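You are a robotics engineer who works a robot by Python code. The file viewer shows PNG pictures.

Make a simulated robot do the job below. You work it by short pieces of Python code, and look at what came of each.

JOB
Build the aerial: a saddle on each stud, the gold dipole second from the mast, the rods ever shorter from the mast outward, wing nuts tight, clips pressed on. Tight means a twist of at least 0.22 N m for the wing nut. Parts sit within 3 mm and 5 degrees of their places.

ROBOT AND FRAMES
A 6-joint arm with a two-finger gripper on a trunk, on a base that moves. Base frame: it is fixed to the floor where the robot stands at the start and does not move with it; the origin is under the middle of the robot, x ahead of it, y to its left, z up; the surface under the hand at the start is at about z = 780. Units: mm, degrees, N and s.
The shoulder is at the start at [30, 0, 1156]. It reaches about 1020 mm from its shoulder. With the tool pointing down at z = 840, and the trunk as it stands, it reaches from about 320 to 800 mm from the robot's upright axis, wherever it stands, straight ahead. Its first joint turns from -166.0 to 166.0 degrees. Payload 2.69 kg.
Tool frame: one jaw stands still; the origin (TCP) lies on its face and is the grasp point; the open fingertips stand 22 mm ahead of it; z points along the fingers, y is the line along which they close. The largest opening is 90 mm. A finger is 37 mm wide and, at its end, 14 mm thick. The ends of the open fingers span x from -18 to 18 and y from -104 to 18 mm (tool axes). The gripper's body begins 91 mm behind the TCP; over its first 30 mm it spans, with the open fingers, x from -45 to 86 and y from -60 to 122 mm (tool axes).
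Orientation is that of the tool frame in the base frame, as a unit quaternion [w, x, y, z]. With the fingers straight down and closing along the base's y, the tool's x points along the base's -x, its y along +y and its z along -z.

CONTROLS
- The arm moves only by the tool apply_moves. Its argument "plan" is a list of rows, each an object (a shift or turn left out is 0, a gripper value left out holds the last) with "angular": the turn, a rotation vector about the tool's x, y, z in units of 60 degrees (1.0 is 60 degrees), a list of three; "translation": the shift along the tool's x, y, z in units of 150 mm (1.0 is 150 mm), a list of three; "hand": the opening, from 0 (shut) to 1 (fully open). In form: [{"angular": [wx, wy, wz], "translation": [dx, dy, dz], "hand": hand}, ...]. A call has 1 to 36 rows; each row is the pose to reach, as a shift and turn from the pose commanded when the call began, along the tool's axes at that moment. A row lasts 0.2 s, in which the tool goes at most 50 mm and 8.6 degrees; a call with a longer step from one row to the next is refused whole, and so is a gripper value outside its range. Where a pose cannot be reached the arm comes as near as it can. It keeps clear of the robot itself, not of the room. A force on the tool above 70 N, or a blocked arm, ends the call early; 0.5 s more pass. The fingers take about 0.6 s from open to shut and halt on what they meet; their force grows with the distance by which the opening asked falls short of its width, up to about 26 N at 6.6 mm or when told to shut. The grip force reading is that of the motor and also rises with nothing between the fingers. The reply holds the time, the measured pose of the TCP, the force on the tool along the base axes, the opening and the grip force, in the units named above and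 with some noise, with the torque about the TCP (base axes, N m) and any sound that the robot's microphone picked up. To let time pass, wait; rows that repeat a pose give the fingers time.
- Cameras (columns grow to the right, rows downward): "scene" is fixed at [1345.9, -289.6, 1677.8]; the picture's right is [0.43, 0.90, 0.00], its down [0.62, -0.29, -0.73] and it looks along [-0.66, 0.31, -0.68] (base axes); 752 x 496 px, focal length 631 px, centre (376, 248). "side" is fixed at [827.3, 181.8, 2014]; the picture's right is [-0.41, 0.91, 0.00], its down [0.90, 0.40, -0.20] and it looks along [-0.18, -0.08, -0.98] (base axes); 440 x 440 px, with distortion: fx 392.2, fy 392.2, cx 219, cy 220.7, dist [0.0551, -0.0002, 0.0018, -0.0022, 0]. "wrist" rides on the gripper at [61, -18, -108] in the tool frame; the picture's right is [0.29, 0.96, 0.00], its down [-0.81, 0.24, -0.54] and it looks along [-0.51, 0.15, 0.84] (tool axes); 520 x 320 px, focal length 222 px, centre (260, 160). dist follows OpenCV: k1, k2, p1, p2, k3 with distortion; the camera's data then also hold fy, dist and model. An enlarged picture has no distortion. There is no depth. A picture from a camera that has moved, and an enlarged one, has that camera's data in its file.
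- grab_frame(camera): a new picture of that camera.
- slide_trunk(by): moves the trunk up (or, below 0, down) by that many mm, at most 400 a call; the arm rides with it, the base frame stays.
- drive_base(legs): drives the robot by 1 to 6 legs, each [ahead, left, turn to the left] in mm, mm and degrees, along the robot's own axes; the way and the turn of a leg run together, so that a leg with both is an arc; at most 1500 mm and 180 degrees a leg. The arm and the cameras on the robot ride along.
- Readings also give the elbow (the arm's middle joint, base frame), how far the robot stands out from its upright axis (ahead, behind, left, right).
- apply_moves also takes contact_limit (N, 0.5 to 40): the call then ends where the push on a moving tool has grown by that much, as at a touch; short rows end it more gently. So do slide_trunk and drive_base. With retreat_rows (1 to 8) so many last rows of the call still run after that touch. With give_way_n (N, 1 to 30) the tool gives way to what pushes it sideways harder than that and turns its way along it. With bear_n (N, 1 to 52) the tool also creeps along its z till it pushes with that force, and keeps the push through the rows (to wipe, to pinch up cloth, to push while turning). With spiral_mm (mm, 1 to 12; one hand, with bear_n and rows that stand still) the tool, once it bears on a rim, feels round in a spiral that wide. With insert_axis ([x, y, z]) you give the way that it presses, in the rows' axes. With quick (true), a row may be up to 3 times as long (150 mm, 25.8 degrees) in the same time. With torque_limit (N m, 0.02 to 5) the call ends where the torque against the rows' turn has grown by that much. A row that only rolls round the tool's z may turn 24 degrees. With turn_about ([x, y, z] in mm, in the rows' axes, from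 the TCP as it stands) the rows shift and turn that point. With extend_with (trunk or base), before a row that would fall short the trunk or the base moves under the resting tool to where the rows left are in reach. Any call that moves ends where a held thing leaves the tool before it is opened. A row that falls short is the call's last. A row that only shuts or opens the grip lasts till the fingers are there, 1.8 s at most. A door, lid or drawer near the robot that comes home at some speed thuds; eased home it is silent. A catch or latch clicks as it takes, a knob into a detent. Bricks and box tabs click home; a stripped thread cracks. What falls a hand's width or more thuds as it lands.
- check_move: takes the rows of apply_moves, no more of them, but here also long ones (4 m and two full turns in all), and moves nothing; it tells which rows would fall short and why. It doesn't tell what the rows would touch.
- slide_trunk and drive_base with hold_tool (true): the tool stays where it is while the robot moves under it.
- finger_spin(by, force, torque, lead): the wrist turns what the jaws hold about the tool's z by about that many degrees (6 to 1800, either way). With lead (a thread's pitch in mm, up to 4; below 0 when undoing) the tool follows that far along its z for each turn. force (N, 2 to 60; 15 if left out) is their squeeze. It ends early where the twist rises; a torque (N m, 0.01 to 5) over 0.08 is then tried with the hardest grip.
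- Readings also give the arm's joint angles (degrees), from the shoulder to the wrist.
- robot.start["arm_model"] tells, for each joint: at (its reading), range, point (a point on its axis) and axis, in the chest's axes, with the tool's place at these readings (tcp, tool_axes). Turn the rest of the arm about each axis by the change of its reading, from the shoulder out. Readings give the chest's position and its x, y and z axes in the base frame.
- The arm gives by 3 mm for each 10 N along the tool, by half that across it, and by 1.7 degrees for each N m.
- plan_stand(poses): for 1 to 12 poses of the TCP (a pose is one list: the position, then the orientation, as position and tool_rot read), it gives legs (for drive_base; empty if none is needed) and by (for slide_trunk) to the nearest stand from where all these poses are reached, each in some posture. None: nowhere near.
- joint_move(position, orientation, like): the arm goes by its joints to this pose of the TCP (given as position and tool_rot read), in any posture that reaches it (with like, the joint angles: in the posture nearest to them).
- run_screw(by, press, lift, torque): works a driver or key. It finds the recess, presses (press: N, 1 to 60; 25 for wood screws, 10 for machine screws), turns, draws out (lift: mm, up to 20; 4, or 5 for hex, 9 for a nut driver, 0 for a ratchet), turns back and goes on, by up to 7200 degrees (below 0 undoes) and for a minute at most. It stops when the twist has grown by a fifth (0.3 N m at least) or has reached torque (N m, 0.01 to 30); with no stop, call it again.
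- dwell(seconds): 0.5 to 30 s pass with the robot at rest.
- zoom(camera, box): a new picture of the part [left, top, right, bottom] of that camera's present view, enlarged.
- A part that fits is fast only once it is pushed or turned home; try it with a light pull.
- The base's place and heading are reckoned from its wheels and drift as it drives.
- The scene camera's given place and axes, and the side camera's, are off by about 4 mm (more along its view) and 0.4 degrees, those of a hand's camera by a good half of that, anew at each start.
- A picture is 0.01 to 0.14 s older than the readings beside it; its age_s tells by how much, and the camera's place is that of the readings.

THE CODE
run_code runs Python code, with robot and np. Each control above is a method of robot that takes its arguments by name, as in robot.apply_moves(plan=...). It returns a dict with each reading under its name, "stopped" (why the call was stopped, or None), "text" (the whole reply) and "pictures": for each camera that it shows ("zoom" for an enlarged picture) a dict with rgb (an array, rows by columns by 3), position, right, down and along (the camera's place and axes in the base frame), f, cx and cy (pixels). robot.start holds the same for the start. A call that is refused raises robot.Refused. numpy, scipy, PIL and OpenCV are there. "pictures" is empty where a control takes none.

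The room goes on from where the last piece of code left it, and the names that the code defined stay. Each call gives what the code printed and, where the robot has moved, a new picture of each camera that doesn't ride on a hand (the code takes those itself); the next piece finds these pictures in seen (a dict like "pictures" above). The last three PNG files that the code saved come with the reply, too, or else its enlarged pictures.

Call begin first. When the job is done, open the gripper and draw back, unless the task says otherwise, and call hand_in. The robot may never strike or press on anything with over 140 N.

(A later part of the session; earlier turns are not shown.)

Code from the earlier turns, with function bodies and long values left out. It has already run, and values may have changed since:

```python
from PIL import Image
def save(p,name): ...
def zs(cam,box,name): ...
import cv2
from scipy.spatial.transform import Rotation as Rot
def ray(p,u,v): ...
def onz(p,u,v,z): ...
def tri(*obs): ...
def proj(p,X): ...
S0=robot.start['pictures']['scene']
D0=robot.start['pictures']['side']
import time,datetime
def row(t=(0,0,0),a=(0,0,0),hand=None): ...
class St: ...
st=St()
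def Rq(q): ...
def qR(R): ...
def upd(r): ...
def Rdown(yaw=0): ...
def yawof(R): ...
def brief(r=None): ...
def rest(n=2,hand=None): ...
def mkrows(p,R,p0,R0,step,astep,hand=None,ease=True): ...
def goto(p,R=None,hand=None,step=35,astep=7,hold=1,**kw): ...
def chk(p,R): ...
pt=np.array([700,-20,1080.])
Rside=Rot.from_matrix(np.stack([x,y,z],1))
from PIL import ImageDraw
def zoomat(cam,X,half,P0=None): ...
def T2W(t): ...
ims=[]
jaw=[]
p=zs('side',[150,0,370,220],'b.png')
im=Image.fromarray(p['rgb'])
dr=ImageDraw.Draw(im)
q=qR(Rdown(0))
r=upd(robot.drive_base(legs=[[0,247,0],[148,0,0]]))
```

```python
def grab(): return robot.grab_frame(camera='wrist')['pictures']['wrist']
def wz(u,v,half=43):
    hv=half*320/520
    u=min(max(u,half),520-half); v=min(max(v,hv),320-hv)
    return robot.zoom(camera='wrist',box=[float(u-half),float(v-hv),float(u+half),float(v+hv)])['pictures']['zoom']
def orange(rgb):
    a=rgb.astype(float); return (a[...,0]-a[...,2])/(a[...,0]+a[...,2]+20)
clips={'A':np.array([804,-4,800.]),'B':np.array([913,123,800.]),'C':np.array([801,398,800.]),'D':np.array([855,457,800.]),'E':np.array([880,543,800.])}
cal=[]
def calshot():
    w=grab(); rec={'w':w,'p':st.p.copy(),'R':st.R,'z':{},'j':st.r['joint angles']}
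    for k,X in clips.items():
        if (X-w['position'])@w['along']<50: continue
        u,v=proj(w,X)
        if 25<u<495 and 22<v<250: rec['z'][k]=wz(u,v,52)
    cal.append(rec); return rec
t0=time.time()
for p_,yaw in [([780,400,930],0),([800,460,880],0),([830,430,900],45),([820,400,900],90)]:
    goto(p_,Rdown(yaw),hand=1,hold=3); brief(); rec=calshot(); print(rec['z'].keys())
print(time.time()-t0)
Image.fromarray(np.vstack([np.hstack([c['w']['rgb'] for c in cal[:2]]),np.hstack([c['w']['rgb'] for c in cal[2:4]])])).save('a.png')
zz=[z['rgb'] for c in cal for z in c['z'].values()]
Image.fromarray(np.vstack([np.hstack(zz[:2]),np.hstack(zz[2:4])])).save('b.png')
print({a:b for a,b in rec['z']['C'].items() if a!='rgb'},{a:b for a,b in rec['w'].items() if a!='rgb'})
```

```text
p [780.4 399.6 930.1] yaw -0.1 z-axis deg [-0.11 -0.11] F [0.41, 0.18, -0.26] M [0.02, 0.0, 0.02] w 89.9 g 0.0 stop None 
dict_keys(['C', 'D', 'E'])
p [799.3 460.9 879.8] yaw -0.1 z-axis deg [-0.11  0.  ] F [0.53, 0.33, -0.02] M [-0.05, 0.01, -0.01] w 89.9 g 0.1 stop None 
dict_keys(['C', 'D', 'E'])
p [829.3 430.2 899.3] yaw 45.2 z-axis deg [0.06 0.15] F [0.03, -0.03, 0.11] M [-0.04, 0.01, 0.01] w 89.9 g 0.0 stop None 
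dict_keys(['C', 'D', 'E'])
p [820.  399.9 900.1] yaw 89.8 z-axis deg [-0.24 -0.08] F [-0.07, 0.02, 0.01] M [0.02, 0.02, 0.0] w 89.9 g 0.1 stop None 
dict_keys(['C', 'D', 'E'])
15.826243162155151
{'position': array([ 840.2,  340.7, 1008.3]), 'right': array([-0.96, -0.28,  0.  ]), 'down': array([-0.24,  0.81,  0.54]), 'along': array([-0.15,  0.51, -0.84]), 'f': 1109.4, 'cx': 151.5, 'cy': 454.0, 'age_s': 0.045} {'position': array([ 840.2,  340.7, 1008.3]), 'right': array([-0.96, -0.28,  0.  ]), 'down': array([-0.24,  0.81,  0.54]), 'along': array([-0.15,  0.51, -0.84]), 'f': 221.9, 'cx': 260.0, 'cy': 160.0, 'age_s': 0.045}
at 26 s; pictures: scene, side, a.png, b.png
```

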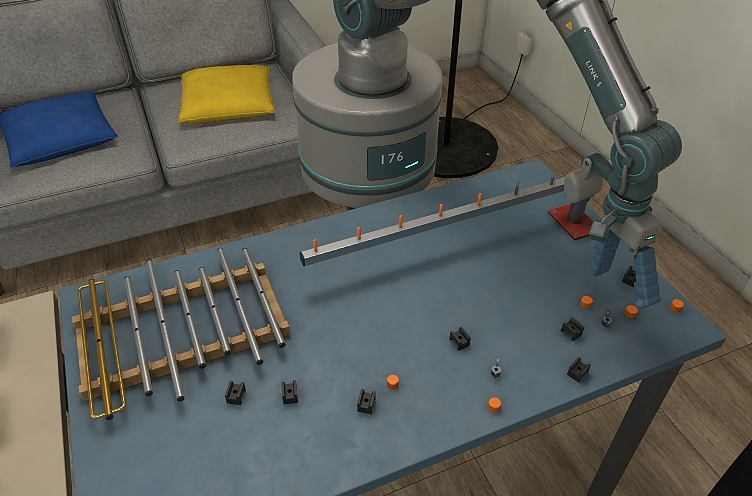

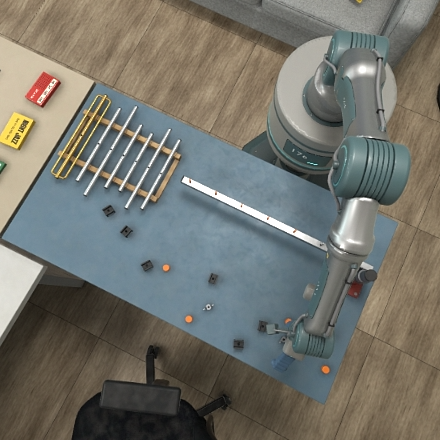

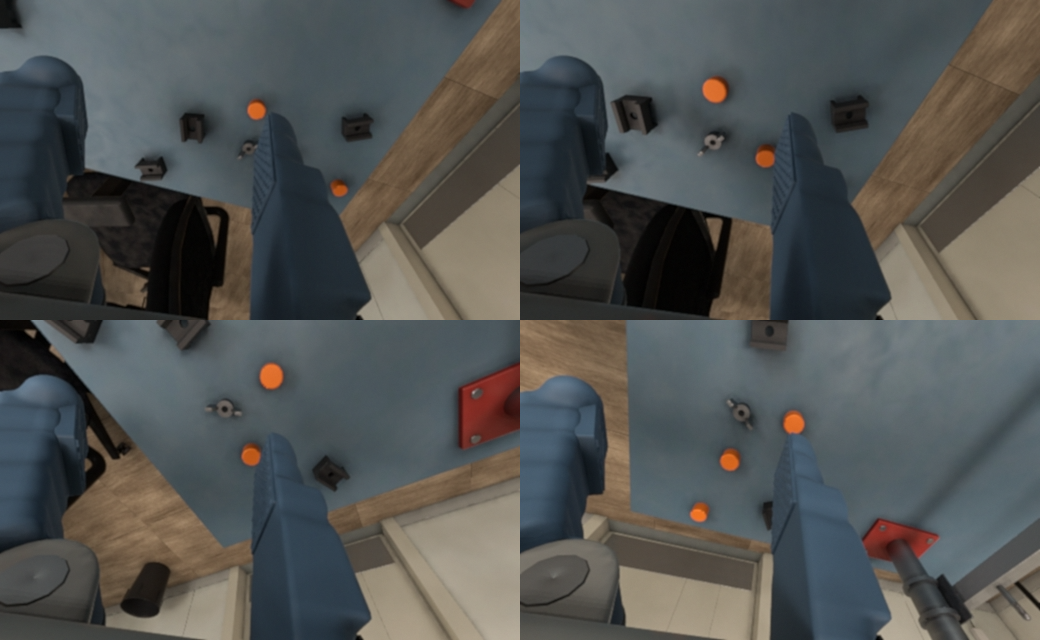

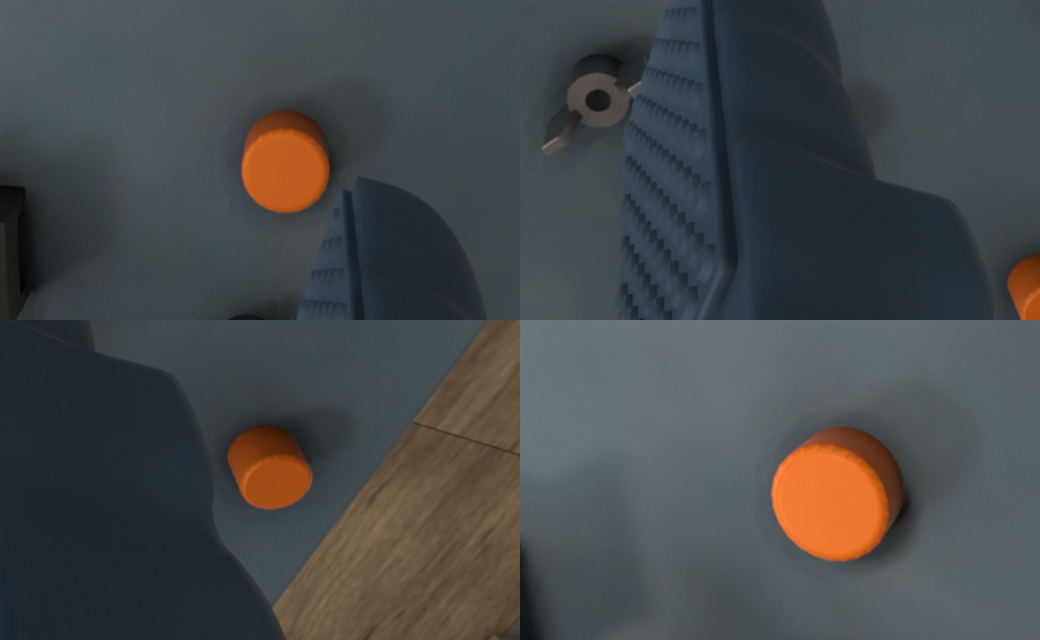

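```python
def Rt(yaw,rx=0,ry=0): return Rot.from_rotvec(np.radians([rx,ry,0]))*Rdown(yaw)
for p_,R_ in [([800,440,870],Rt(90)),([790,420,880],Rt(135)),([800,480,950],Rt(130,0,-15)),([840,490,880],Rt(20,0,-15)),([800,430,980],Rt(0,15,0)),([830,420,880],Rt(-45)),([860,430,900],Rt(-90)),([840,470,880],Rt(-90,-15,0)),([860,380,900],Rt(-135)),([800,400,880],Rt(-60,10,10)),([830,160,900],Rt(0)),([820,50,920],Rt(-20)),([820,60,900],Rt(80))]:
    goto(p_,R_,hand=1,hold=3); brief(); rec=calshot()
def blob(z,X,cam=None):
    m=(orange(z['rgb'])>0.3).astype(np.uint8)
    n,lab,stt,cen=cv2.connectedComponentsWithStats(m)
    if n<2: return None
    uv=proj(z,X); best=None
    for i in range(1,n):
        if stt[i,4]<200: continue
        d=np.linalg.norm(cen[i]-uv)
        if best is None or d<best[0]: best=(d,i)
    if best is None or best[0]>90: return None
    i=best[1]; x,y,w_,h_,a=stt[i]
    if x==0 or y==0 or x+w_>=m.shape[1] or y+h_>=m.shape[0]: return None
    c=max(cv2.findContours((lab==i).astype(np.uint8),cv2.RETR_EXTERNAL,cv2.CHAIN_APPROX_NONE)[0],key=len)[:,0,:].astype(float)
    return c,lab==i
tiles=[];obs=[]
for ci,c in enumerate(cal):
    for k,z in c['z'].items():
        b=blob(z,clips[k])
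        if b is None: continue
        obs.append((ci,k,z,b[0]))
        cu,cv_=b[0].mean(0).astype(int)
        im=np.pad(z['rgb'],((90,90),(90,90),(0,0)))[cv_:cv_+180,cu:cu+180].copy()
        cv2.putText(im,'%d %s'%(len(obs)-1,k),(3,15),0,0.5,(255,255,255)); tiles.append(im)
def sheet(tiles,n):
    tiles=list(tiles)
    while len(tiles)%n: tiles.append(np.zeros_like(tiles[0]))
    return Image.fromarray(np.vstack([np.hstack(tiles[i:i+n]) for i in range(0,len(tiles),n)]))
sheet(tiles,8).save('a.png')
```

```text
p [801.3 440.  871.2] yaw 90.1 z-axis deg [0.4  0.08] F [0.03, 0.61, -0.23] M [0.04, -0.01, -0.02] w 89.9 g 0.1 stop None 
p [790.3 419.6 881.1] yaw 135.1 z-axis deg [-0.04 -0.11] F [-0.09, 0.37, -0.08] M [-0.03, -0.02, -0.04] w 89.9 g 0.1 stop None 
p [799.7 480.  948.6] yaw 131.0 z-axis deg [14.95  0.05] F [0.07, 0.22, 0.43] M [0.0, 0.02, -0.02] w 89.9 g 0.0 stop None 
p [839.7 490.  880.8] yaw 19.3 z-axis deg [14.77 -0.05] F [0.06, 0.1, -0.03] M [0.0, 0.01, -0.01] w 89.9 g 0.1 stop None 
p [800.5 430.6 981. ] yaw -0.0 z-axis deg [-0.23 15.11] F [-0.04, -0.34, 0.5] M [0.01, 0.01, -0.01] w 89.9 g 0.0 stop None 
p [830.2 418.7 876.6] yaw -45.0 z-axis deg [-0.18 -0.42] F [0.07, -0.04, -0.02] M [-0.01, 0.01, 0.0] w 89.9 g 0.1 stop None 
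p [861.1 429.2 902.1] yaw -89.8 z-axis deg [0.24 0.41] F [-0.04, -0.07, 0.13] M [-0.02, 0.01, 0.01] w 89.9 g 0.1 stop None 
p [838.7 470.1 880.5] yaw -90.5 z-axis deg [ -0.22 -14.94] F [-0.02, 0.21, 0.19] M [0.0, -0.03, -0.04] w 89.9 g 0.0 stop None 
p [860.4 380.3 899.5] yaw -134.8 z-axis deg [-0.15  0.06] F [-0.03, -0.23, 0.02] M [0.01, -0.03, 0.01] w 89.9 g 0.2 stop None 
p [799.5 400.3 879.8] yaw -59.4 z-axis deg [-9.68  9.64] F [-0.27, 0.0, 0.07] M [-0.02, 0.0, 0.03] w 89.9 g 0.0 stop None 
p [830.6 160.  899.7] yaw 0.0 z-axis deg [0.11 0.23] F [0.13, 0.04, 0.19] M [0.02, 0.0, 0.0] w 89.9 g 0.0 stop None 
p [821.3  49.4 921.7] yaw -20.0 z-axis deg [-0.3   0.29] F [-0.16, -0.56, 0.45] M [0.03, 0.01, 0.02] w 89.9 g 0.1 stop None 
p [819.   59.5 898.5] yaw 80.0 z-axis deg [ 0.38 -0.28] F [0.24, -0.25, 0.0] M [-0.02, -0.02, -0.03] w 89.9 g 0.0 stop None
at 55 s; pictures: scene, side, a.png
```

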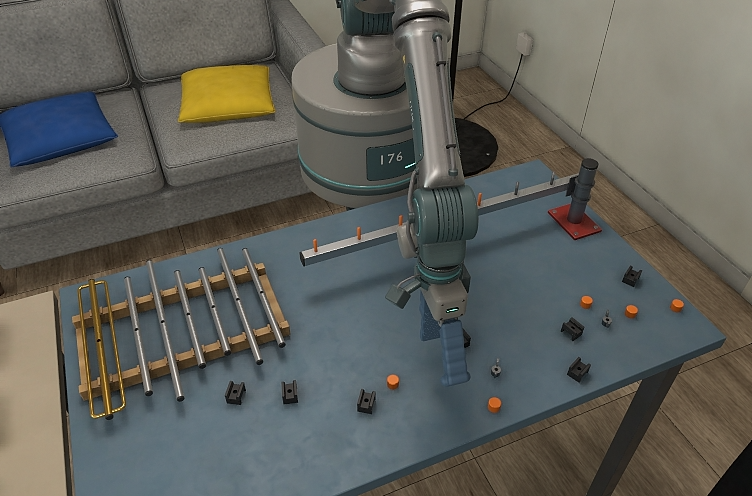

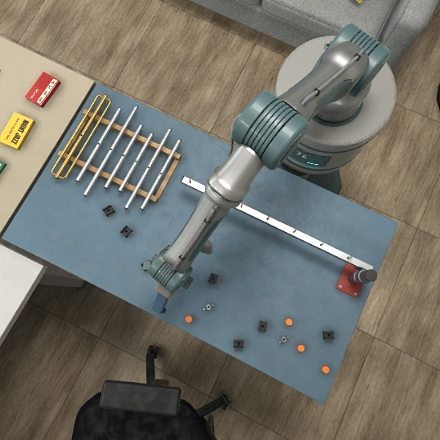

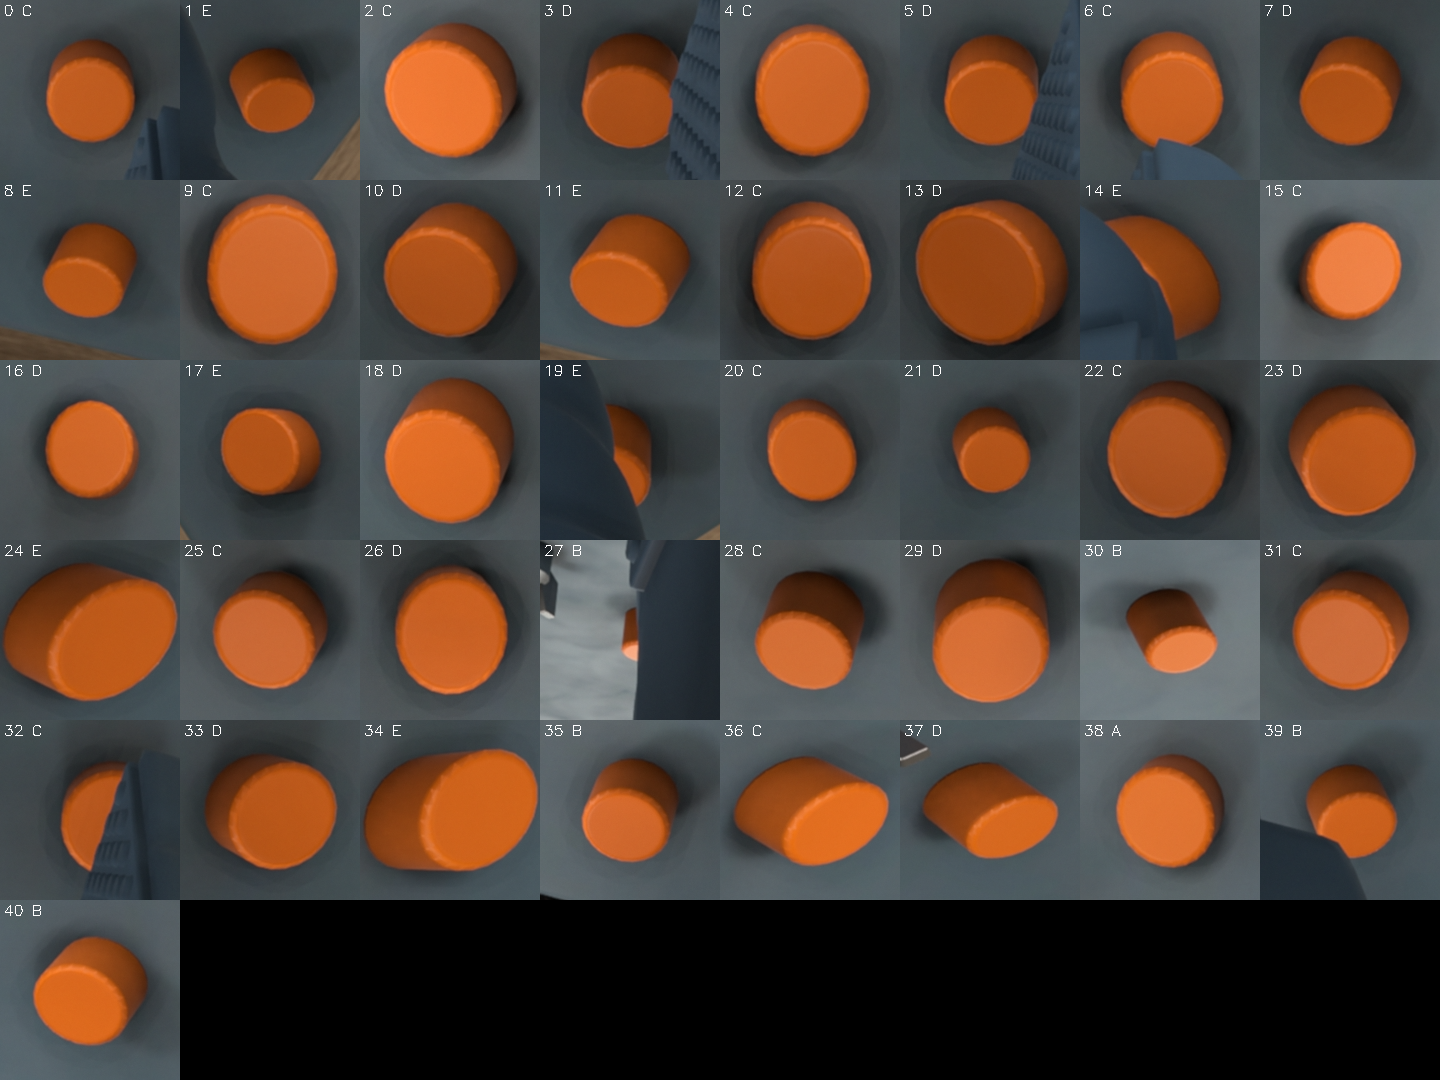

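```python
from scipy.optimize import least_squares
bad={3,5,6,14,19,27,32,39}
good=[o for i,o in enumerate(obs) if i not in bad]
def corr(p,c):
    M=np.stack([p['right'],p['down'],p['along']],1)
    U,_,Vt=np.linalg.svd(M); M=U@Vt
    M2=M@Rot.from_rotvec(np.radians(c[3:6])).as_matrix()
    q=dict(p); q['position']=np.array(p['position'])+M@np.array(c[:3]); q['right'],q['down'],q['along']=M2.T
    return q
ang=np.linspace(0,2*np.pi,16,endpoint=False); DIR=np.stack([np.cos(ang),np.sin(ang)],1)
ca=np.linspace(0,2*np.pi,90,endpoint=False); CIR=np.stack([np.cos(ca),np.sin(ca),0*ca],1)
def cyl(x,y,z0,r,h,ch=0.7):
    return np.vstack([CIR*r+[x,y,z0],CIR*r+[x,y,z0+h-ch],CIR*(r-ch)+[x,y,z0+h]])
keys=list(clips)
def res(x,off=0.0):
    out=[]
    for ci,k,z,c in good:
        i=keys.index(k); q=corr(z,x[:6])
        uv=proj(q,cyl(x[9+2*i],x[10+2*i],*x[6:9]))
        d=np.linalg.norm(clips[k]-z['position'])/z['f']
        out.append(((uv@DIR.T).max(0)-((c+off)@DIR.T).max(0)-0.5)*d)
    return np.concatenate(out+[x[:3]/2*0.3,x[3:6]/0.25*0.3])
x0=np.r_[np.zeros(6),785,11,17,np.concatenate([clips[k][:2] for k in keys])]
sol=least_squares(res,x0,loss='soft_l1',f_scale=0.3)
print(sol.x, 'rms',np.sqrt(np.mean(res(sol.x)**2)))
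rr=res(sol.x)[:-6].reshape(len(good),16)
for o,e in zip(good,rr): print(o[0],o[1],(e@DIR)/8,round(e.mean(),2))
```

```text
[  0.36  -0.83   1.13   0.14   0.04  -0.06 777.77  10.04  14.39 810.12  -3.05 919.39 126.61 804.58 404.58 858.73 464.52 883.21 552.66] rms 0.659863782949481
0 C [-0.5   0.76] -0.03
0 E [0.12 0.3 ] -0.04
1 C [-0.69 -0.02] 0.02
2 C [0.23 0.2 ] -0.09
3 D [1.05 0.28] -0.04
3 E [1.74 1.25] -0.05
4 C [ 0.14 -0.02] -0.0
4 D [-0.05 -0.01] 0.02
4 E [0.36 1.15] -0.02
5 C [-0.16  0.02] -0.07
5 D [ 0.06 -0.18] -0.05
6 C [-0.89 -0.97] 0.07
6 D [-0.06 -1.11] -0.06
6 E [-0.36 -0.19] -0.1
7 D [0.65 0.16] -0.03
8 C [ 1.01 -0.91] -0.05
8 D [ 0.65 -0.87] -0.08
9 C [-0.73  0.08] -0.07
9 D [-1.45  0.16] -0.09
9 E [-1.9  -0.66] -0.15
10 C [-0.59 -0.72] 0.08
10 D [-0.58 -0.7 ] 0.01
11 C [ 0.76 -0.76] -0.01
11 D [ 0.39 -0.42] -0.03
12 B [0.19 0.25] 0.23
12 C [0.41 0.18] -0.02
13 D [0.07 1.31] -0.05
13 E [0.1  0.75] -0.05
14 B [-0.06 -0.03] 0.03
14 C [-0.01 -0.19] 0.04
14 D [-0.13  0.1 ] 0.01
15 A [0.03 0.  ] 0.05
16 B [0.06 0.23] -0.0
at 55 s; pictures: none, as the robot has not moved
```

```python
AM=robot.start['arm_model']
def fk_axes(j,chest_p,chest_ax):
    Rm=Rot.identity(); t=np.zeros(3); out=[]
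    C=np.array(chest_ax).T
    for i in range(7):
        a=np.array(AM['axis'][i]); p=np.array(AM['point'][i])
        if np.linalg.norm(a)<0.5: continue
        aw=Rm.apply(a); pw=Rm.apply(p)+t
        out.append((C@aw,C@pw+chest_p))
        Ri=Rot.from_rotvec(aw/np.linalg.norm(aw)*np.radians(j[i]-AM['at'][i]))
        t=Ri.apply(t-pw)+pw; Rm=Ri*Rm
    return out, C@(Rm.apply(AM['tcp'])+t)+chest_p
cp=np.array(st.r['chest position']);cax=st.r['chest axes']
for i,c in enumerate(cal):
    c['ax'],tcp=fk_axes(c['j'],cp,cax); print(i,c['j'],tcp-c['p'])
J=np.array([c['j'] for c in cal])[:,[0,1,3,4,5,6]]
sg=np.sign(np.diff(np.vstack([[-6.1,28.6,93.3,0.1,57.5,5.9],J]),axis=0))
def jadj(z,ax,dq):
    q=dict(z);pos=np.array(z['position']);M=np.stack([z['right'],z['down'],z['along']],1)
    w=np.zeros(3);dp=np.zeros(3)
    for (a,p),d in zip(ax,np.radians(dq)):
        w+=a*d; dp+=np.cross(a*d,pos-p)
    q['position']=pos+dp; q['right'],q['down'],q['along']=(Rot.from_rotvec(w).as_matrix()@M).T
    return q
def res2(x,mode):
    out=[]
    for ci,k,z,c in good:
        dq=np.zeros(6)
        if 'o' in mode: dq=dq+x[19:25]
        if 'b' in mode: dq=dq+x[25:31]*sg[ci]
        i=keys.index(k); q=corr(jadj(z,cal[ci]['ax'],dq),x[:6])
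        uv=proj(q,cyl(x[9+2*i],x[10+2*i],*x[6:9]))
        d=np.linalg.norm(clips[k]-z['position'])/z['f']
        out.append(((uv@DIR.T).max(0)-(c@DIR.T).max(0)-0.5)*d)
    return np.concatenate(out+[x[:3]/2*0.5,x[3:6]/0.25*0.5,x[19:31]/0.2*0.5])
for mode in ['o','b','ob']:
    s2=least_squares(res2,np.r_[sol.x,np.zeros(12)],args=(mode,))
    print(mode,s2.x,np.sqrt(np.mean(res2(s2.x,mode)[:-18]**2)))
```

```text
0 [-13.9, 46.2, 0.0, 89.0, -0.2, 44.7, 14.4] [-3.77 -2.42  2.47]
1 [-18.6, 54.9, 0.0, 80.1, 0.1, 44.9, 18.9] [-3.78 -3.26  2.56]
2 [-15.2, 55.6, 0.0, 74.8, 0.0, 49.5, -29.6] [-2.58 -4.15  2.88]
3 [-13.0, 53.4, 0.0, 79.2, -0.1, 47.4, -76.6] [-3.   -2.78  3.83]
4 [-16.8, 54.9, 0.0, 81.7, -0.1, 42.7, -73.1] [-3.32 -3.47  3.06]
5 [-15.4, 52.5, 0.0, 85.2, -0.1, 42.3, -119.4] [-3.68 -2.54  2.35]
6 [-22.2, 43.4, 0.0, 92.7, -11.2, 30.1, -98.4] [-3.69 -3.64  3.32]
7 [-21.7, 54.5, 0.0, 82.4, -11.3, 29.5, 11.2] [-3.36 -3.25  2.7 ]
8 [-10.5, 44.2, 0.0, 85.1, 20.0, 49.6, -2.3] [-3.16 -2.85  2.37]
9 [-14.4, 57.2, 0.0, 75.4, -0.4, 47.4, 60.0] [-4.18 -3.65  3.75]
10 [-14.5, 59.0, 0.0, 67.0, 0.3, 53.4, 104.4] [-5.02 -2.75  3.03]
11 [-23.0, 64.2, 0.0, 61.0, -15.7, 61.7, 122.0] [-2.45 -2.85  3.3 ]
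12 [-10.6, 58.0, 0.0, 69.5, 0.1, 52.4, 145.6] [-3.65 -2.62  3.47]
13 [-9.3, 57.2, 0.0, 76.1, 13.6, 55.3, 60.7] [-3.15 -2.25  3.54]
14 [8.3, 53.2, 0.0, 79.6, 0.3, 46.8, -8.3] [-2.66 -2.32  4.04]
15 [17.8, 53.4, 0.0, 75.4, 0.1, 51.3, 2.4] [-4.34 -1.69  2.24]
16 [16.8, 54.4, 0.0, 77.5, -0.3, 47.4, -96.5] [-3.28 -0.54  2.53]
o [ -0.    -0.85   1.37   0.28   0.15  -0.04 780.29  10.12  14.52 813.69  -4.36 923.74 125.97 808.17 405.52 862.79 465.98 888.09 555.16  -0.02  -0.29
  -0.16  -0.03  -0.06   0.07   0.     0.     0.     0.     0.     0.  ] 0.6202512946660799
b [  0.52  -0.28   0.25   0.13   0.03  -0.11 778.58  10.07  14.4  809.99  -3.1  919.77 126.64 804.58 404.47 858.88 464.67 883.7  552.96   0.    -0.
   0.    -0.     0.    -0.    -0.01   0.01  -0.01   0.05   0.02  -0.03] 0.6234550173696943
ob [ -0.    -0.73   0.39   0.21   0.16   0.01 780.03  10.15  14.54 814.14  -5.75 924.8  124.28 809.19 404.56 864.05 465.14 889.57 554.45   0.04  -0.25
  -0.11  -0.13  -0.3    0.14  -0.03  -0.    -0.01   0.07  -0.    -0.1 ] 0.5721494636948294
at 55 s; pictures: none, as the robot has not moved
```

```python
CW=sol.x[:6].copy()
for i,k in enumerate(keys): clips[k]=np.r_[sol.x[9+2*i:11+2*i],785.]
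def W(): return corr(grab(),CW)
def WZ(X,half=52):
    w=W(); u,v=proj(w,X); return corr(wz(u,v,half),CW)
goto([720,280,900],Rdown(0),hand=40/90); goto([720,280,815],Rdown(0),step=20); brief()
r=goto([720,280,780],Rdown(0),step=1.5,hold=0,contact_limit=3); print(r['text'])
rest(4); brief()
p=zoomat('scene',T2W([0,-15,0]),50); save(p,'a.png'); ptouch=(p,st.p.copy(),st.R)
save(WZ(T2W([0,-15,10]),90),'b.png')
goto(st.p+[0,0,30],Rdown(0),step=10); brief()
```

```text
p [720.  281.2 816. ] yaw 0.1 z-axis deg [-0.11  0.23] F [-0.2, 0.1, -0.3] M [0.0, 0.04, 0.01] w 39.5 g 0.0 stop None 
STOP stopped in row 12: the force on the tool changed by as much as was asked; the commanded pose now lies on the row's line, as far along as the tool got
clock: 62.5
position: [720.8, 280.1, 802.8]
tool_rot: [-0.001, -0.001, 1.0, 0.002]
force: [0.4, 0.4, 0.5]
moment: [0.01, -0.04, 0.03]
width: 39.5
grasp_force: 0.1
joint angles: [-2.8, 53.0, 0.0, 103.2, 0.6, 23.7, 2.4]
elbow: [532.2, 268.0, 1370.0]
joints allow a turn about the tool's z of: [170.0, -170.0]
trunk travel left (down, up): [-225.0, 315.0]
robot x, y, heading: [152.7, 248.6, 0.0]
stands out: [624.0, 270.0, 270.0, 270.0]
chest position: [156.6, 250.5, 1156.8]
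chest axes: [[1.0, 0.0039, -0.0036], [-0.0039, 1.0, -0.0002], [0.0036, 0.0002, 1.0]]
stopped in row 12: the force on the tool changed by as much as was asked; the commanded pose now lies on the row's line, as far along as the tool got
p [720.7 280.1 802.8] yaw 0.1 z-axis deg [-0.11  0.23] F [0.19, 0.7, 0.78] M [-0.01, 0.01, 0.01] w 39.5 g 0.1 stop None 
p [719.3 279.8 831.9] yaw 0.2 z-axis deg [0.23 0.  ] F [0.9, -0.7, -0.5] M [-0.01, -0.02, -0.01] w 39.5 g 0.0 stop None
at 65 s; pictures: scene, side, a.png, b.png
```

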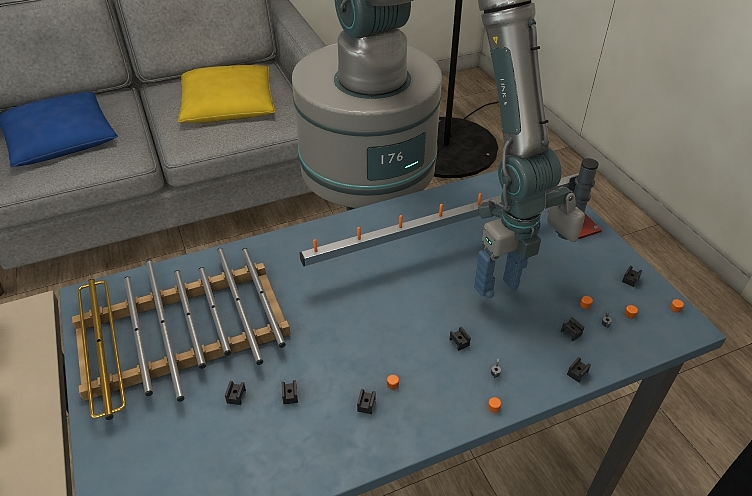

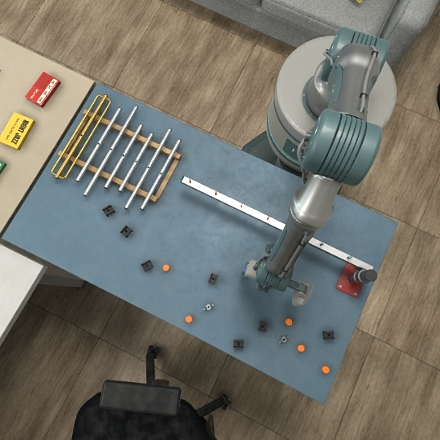

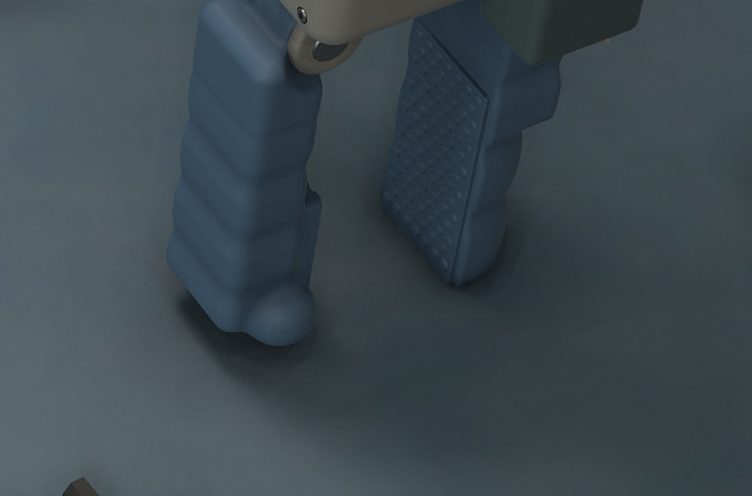

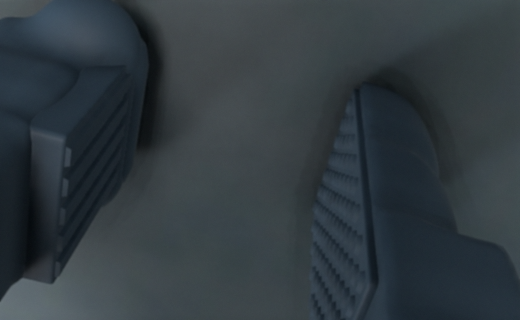

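```python
def res3(x): return np.r_[res(x),(x[6]-780.5)*10]
sol=least_squares(res3,sol.x,loss='linear'); print(sol.x,np.sqrt(np.mean(res(sol.x)**2)))
CW=sol.x[:6].copy()
for i,k in enumerate(keys): clips[k]=np.r_[sol.x[9+2*i:11+2*i],788.]
goto([720,280,990],Rdown(0),hand=1)
studs0=[np.array([574-2.8*i,474-84*i,912.]) for i in range(7)]
sv=[]
for i,yaw in [(0,90),(2,90),(4,90),(6,90)]:
    goto(studs0[i]+[-25,-30,68],Rdown(yaw),hold=3); brief()
    rec={'w':W(),'z':{}}
    for k in range(7):
        if abs(k-i)<=1: rec['z'][k]=WZ(studs0[k],52)
    sv.append(rec)
sheet([c['w']['rgb'] for c in sv],2).save('a.png')
sheet([z['rgb'] for c in sv for z in c['z'].values()],3).save('b.png')
```

```text
[ -0.06   0.6   -0.46   0.22   0.12  -0.08 780.36  10.15  13.71 810.16  -3.12 919.36 126.74 804.5  404.51 858.63 464.55 883.37 552.59] 0.7414603637164328
p [547.7 446.8 982.2] yaw 90.0 z-axis deg [0.24 0.24] F [-0.46, 0.39, -0.18] M [0.0, -0.02, -0.02] w 89.9 g 0.0 stop None 
p [543.2 272.9 981.4] yaw 89.8 z-axis deg [-0.32  0.  ] F [-0.07, -1.16, -0.23] M [0.02, -0.02, -0.01] w 89.9 g 0.1 stop None 
p [539.2 110.  978.6] yaw 89.9 z-axis deg [ 0.16 -0.  ] F [0.26, -0.33, -0.31] M [0.02, -0.01, -0.01] w 89.9 g 0.0 stop None 
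p [531.7 -60.4 978.8] yaw 90.0 z-axis deg [0.16 0.  ] F [0.05, -0.43, -0.22] M [-0.01, 0.06, 0.0] w 89.9 g 0.0 stop None
at 76 s; pictures: scene, side, a.png, b.png
```

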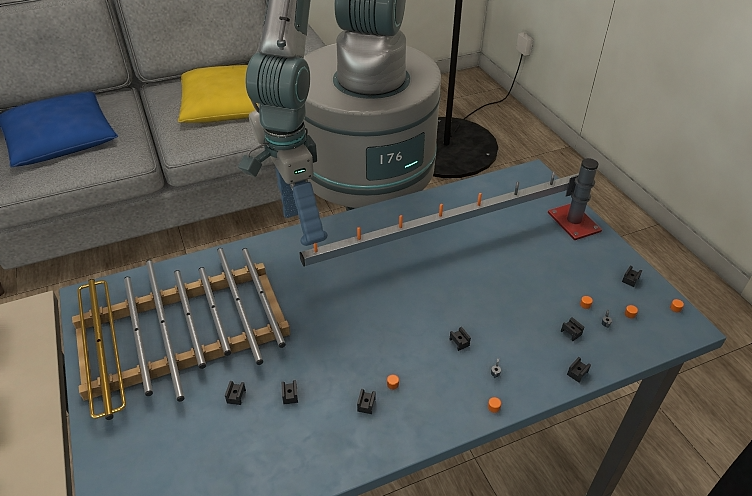

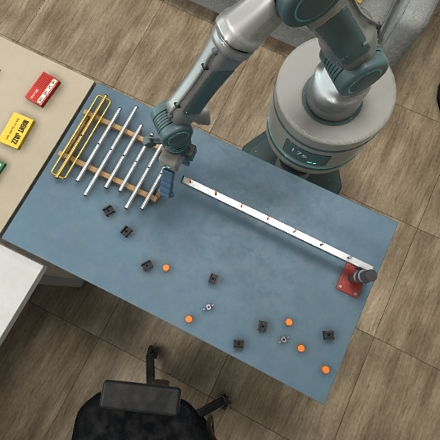

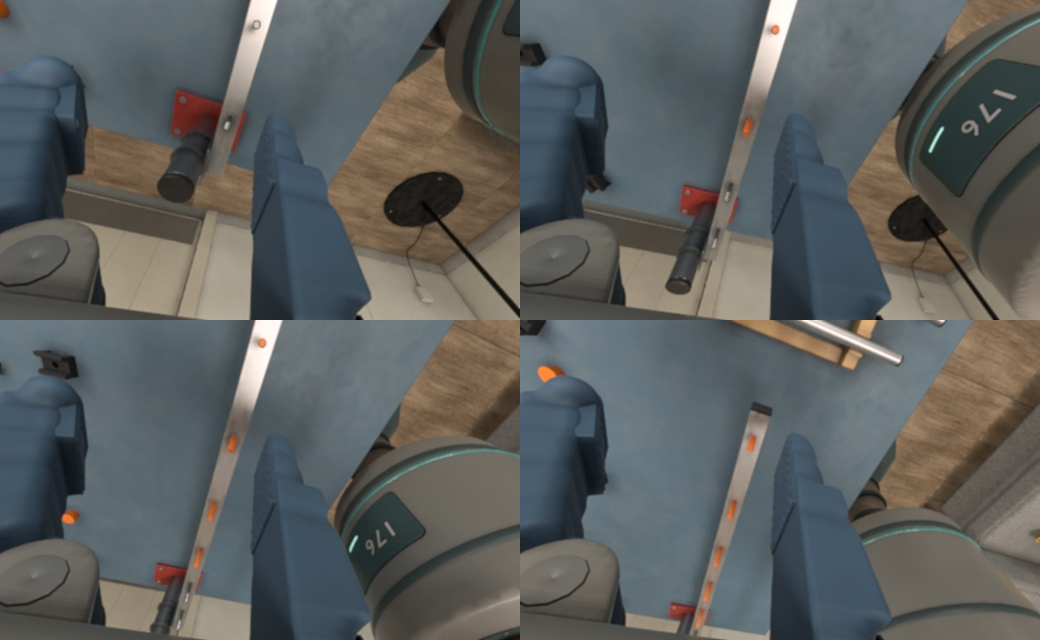

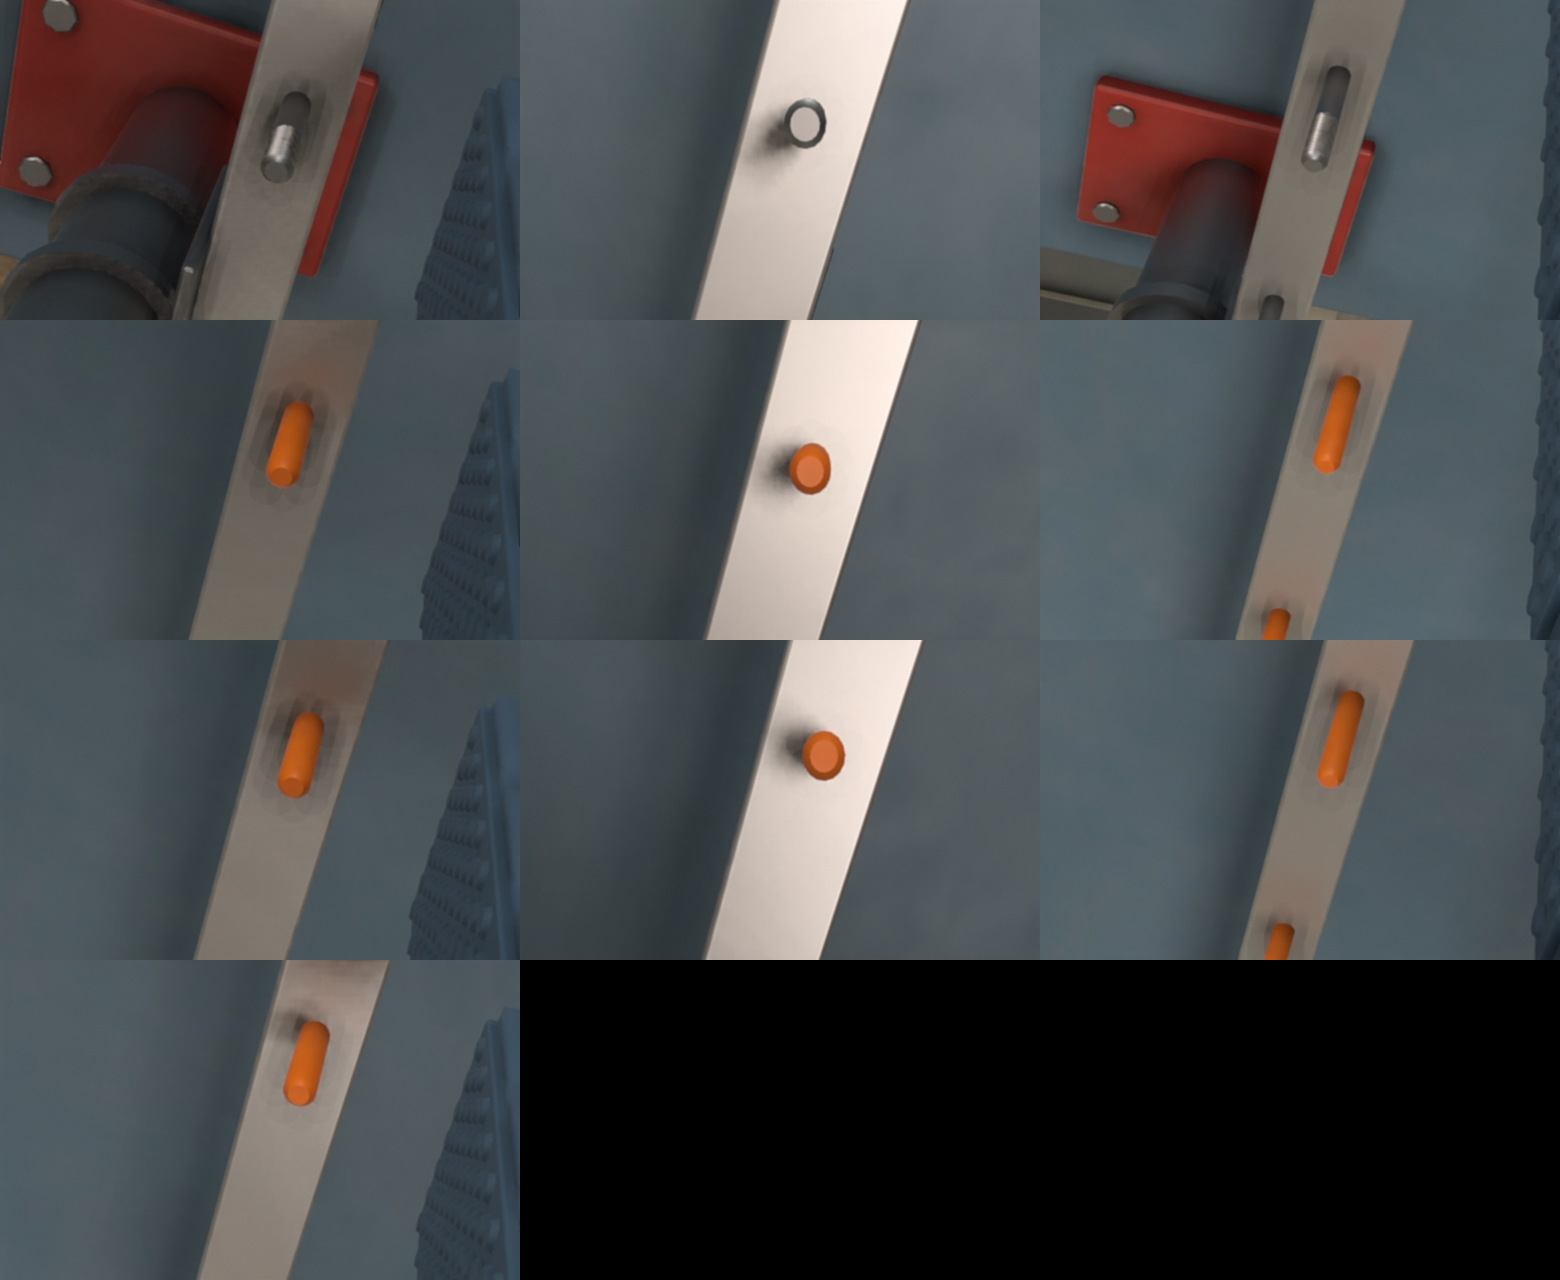

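```python
so={0:[(sv[0]['z'][0],277,168)],1:[(sv[0]['z'][1],285,124),(sv[1]['z'][1],275,161)],2:[(sv[1]['z'][2],282,157)],3:[(sv[1]['z'][3],290,151),(sv[2]['z'][3],286,144)],4:[(sv[2]['z'][4],293,147)],5:[(sv[2]['z'][5],303,116),(sv[3]['z'][5],290,138)],6:[(sv[3]['z'][6],299,135)]}
for k in (1,3,5): print(k,*tri(*so[k]))
sv2=[]
goto(st.p+[30,0,10],Rdown(0))
for i,yaw in [(6,-90),(4,-90),(2,-90),(0,-90)]:
    goto(studs0[i]+[25,30 if i else 0,68],Rdown(yaw),hold=3); brief()
    rec={'w':W(),'z':{}}
    for k in range(7):
        if abs(k-i)<=1: rec['z'][k]=WZ(studs0[k],52)
    sv2.append(rec)
tl=[]
for c in sv2:
    for k,z in c['z'].items():
        im=z['rgb'].copy(); cv2.putText(im,str(k),(3,15),0,0.5,(255,255,255)); tl.append(im)
sheet(tl,3).save('b.png')
```

```text
1 [567.78 390.35 911.01] [0.25 0.25]
3 [561.47 220.59 907.07] [0.24 0.24]
5 [554.95  50.81 906.87] [0.11 0.11]
p [582.   0. 980.] yaw -89.9 z-axis deg [-0.08 -0.08] F [0.17, 0.13, -0.38] M [-0.01, 0.02, 0.02] w 89.9 g 0.0 stop None 
p [588.6 167.7 980. ] yaw -89.8 z-axis deg [0. 0.] F [0.37, 0.87, -0.05] M [-0.04, -0.02, 0.02] w 89.9 g 0.0 stop None 
p [593.  336.5 980.7] yaw -90.3 z-axis deg [0.08 0.08] F [0.15, 0.45, 0.28] M [0.01, 0.02, 0.01] w 89.9 g 0.0 stop None 
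p [598.1 474.7 979.2] yaw -89.9 z-axis deg [0.16 0.  ] F [-0.18, 1.05, 0.12] M [-0.02, -0.04, -0.02] w 89.9 g 0.1 stop None
at 88 s; pictures: scene, side, b.png
```

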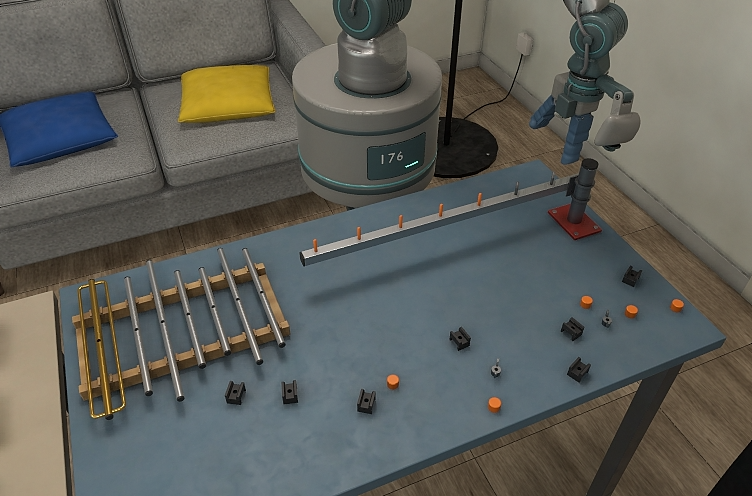

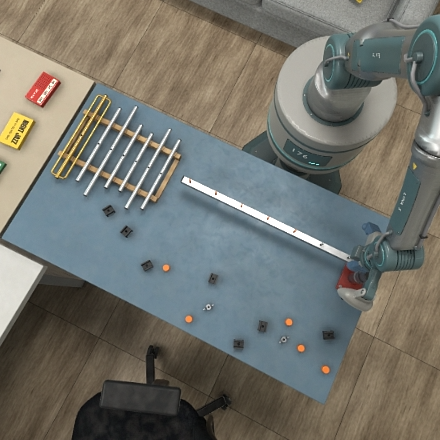

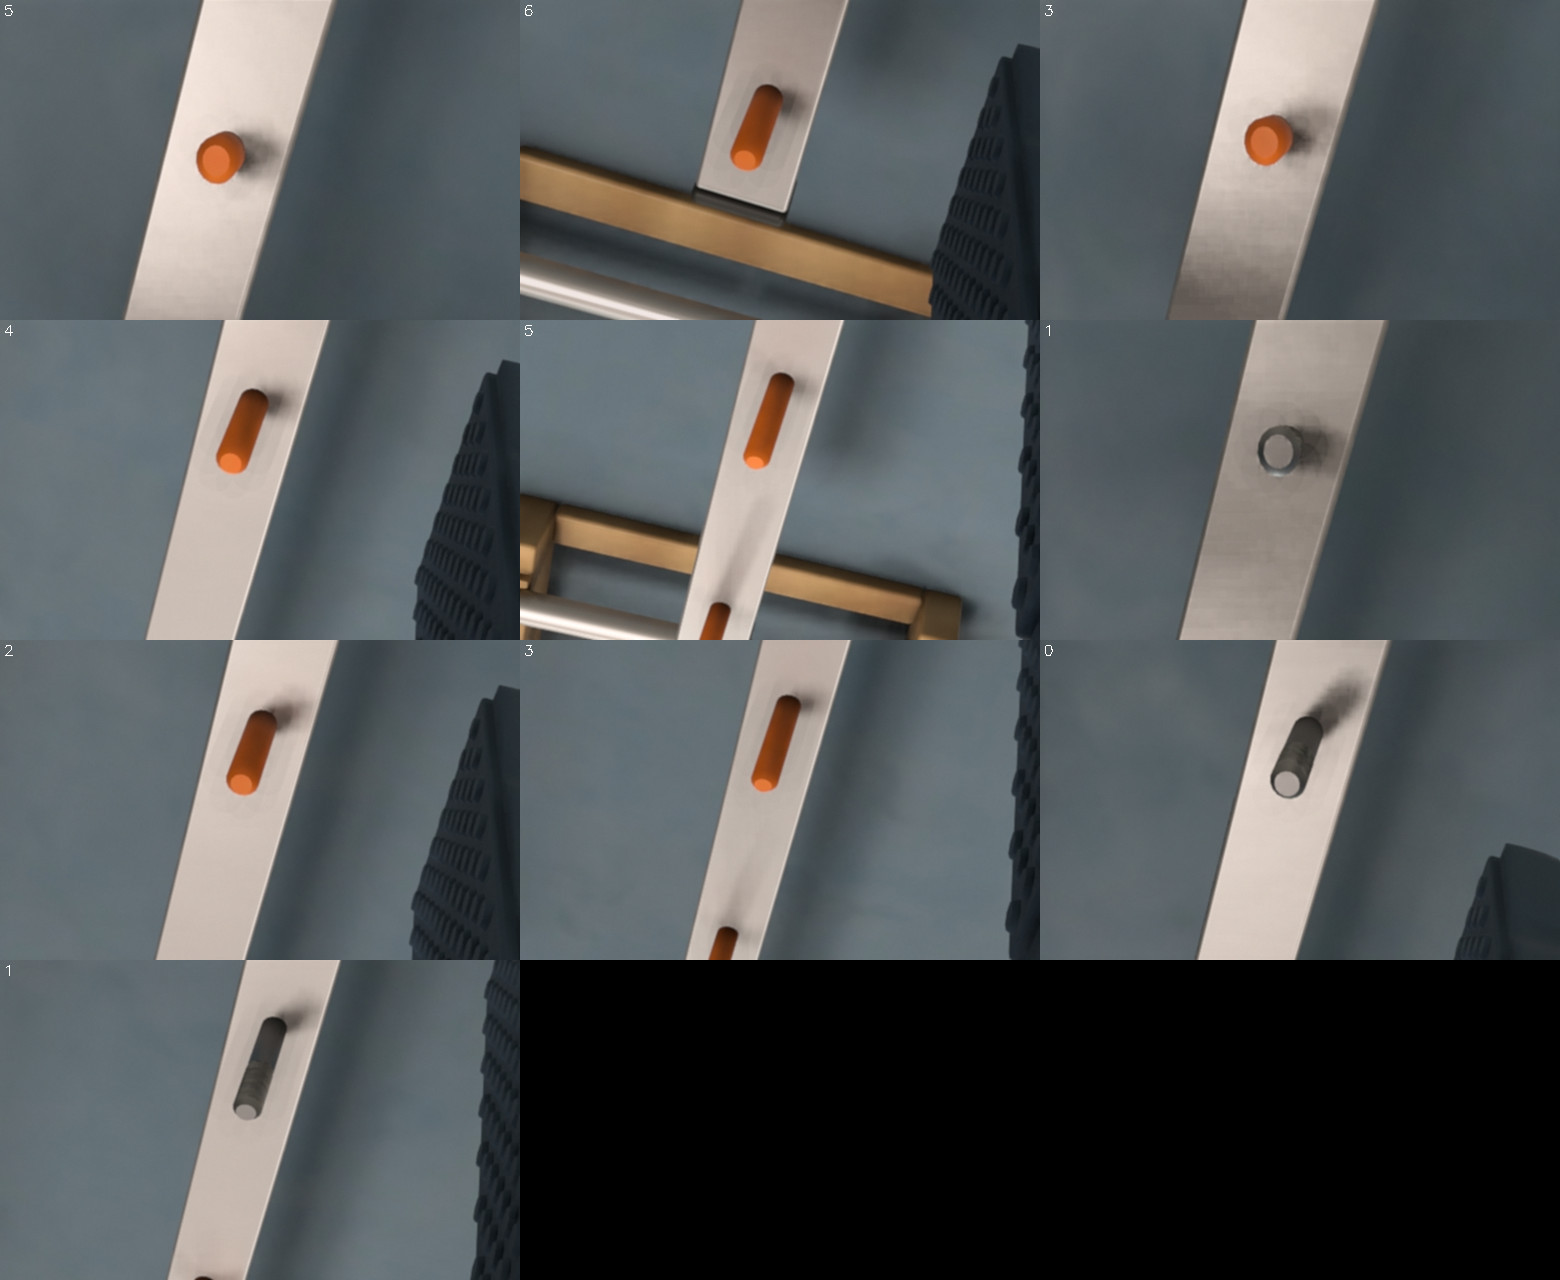

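```python
so[5]+=[(sv2[0]['z'][5],216,161),(sv2[1]['z'][5],236,142)]
so[6]+=[(sv2[0]['z'][6],225,160)]
so[3]+=[(sv2[1]['z'][3],224,142),(sv2[2]['z'][3],244,145)]
so[4]+=[(sv2[1]['z'][4],231,143)]
so[1]+=[(sv2[2]['z'][1],238,131),(sv2[3]['z'][1],246,152)]
so[2]+=[(sv2[2]['z'][2],241,145)]
so[0]+=[(sv2[3]['z'][0],247,144)]
studs=[]
for k in range(7):
    X,e=tri(*so[k]); studs.append(X); print(k,X,e)
studs=np.array(studs); print(np.diff(studs,axis=0))
pf=np.polyfit(studs[:,1],studs[:,0],1); print(pf,np.degrees(np.arctan(pf[0])))
# stud base from side-on images
print('base',tri((sv[2]['z'][3],309,64),(sv2[2]['z'][3],269,63)), tri((sv[1]['z'][1],298,74),(sv2[3]['z'][1],275,65)))
# boom width
for z,a,b in [(sv[1]['z'][3],(227,140),(359,140))]:
    print(onz(z,*a,880),onz(z,*b,880))
goto([650,300,1050],Rdown(-45))
za=zs('scene',[290,195,440,294],'a.png'); zb2=zs('scene',[430,150,620,275],'b.png')
```

```text
0 [571.08 475.43 910.4 ] [0.25 0.25]
1 [567.85 390.69 910.91] [0.46 0.27 0.69 0.39]
2 [564.64 306.13 908.42] [0.19 0.19]
3 [561.08 221.19 907.05] [0.88 0.45 1.6  0.5 ]
4 [557.42 136.76 906.21] [0.51 0.51]
5 [554.44  51.3  905.96] [0.62 0.7  0.43 0.69]
6 [551.34 -34.41 907.23] [0.38 0.38]
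[[ -3.23 -84.73   0.52]
 [ -3.2  -84.56  -2.49]
 [ -3.56 -84.94  -1.37]
 [ -3.66 -84.43  -0.84]
 [ -2.98 -85.46  -0.24]
 [ -3.1  -85.71   1.27]]
[  0.04 552.45] 2.246195483022081
base (array([561.12, 220.94, 878.75]), array([0.03, 0.03])) (array([568.35, 391.21, 879.92]), array([0.15, 0.15]))
[572.06 223.04 880.  ] [551.38 216.82 880.  ]
at 90 s; pictures: scene, side, a.png, b.png
```

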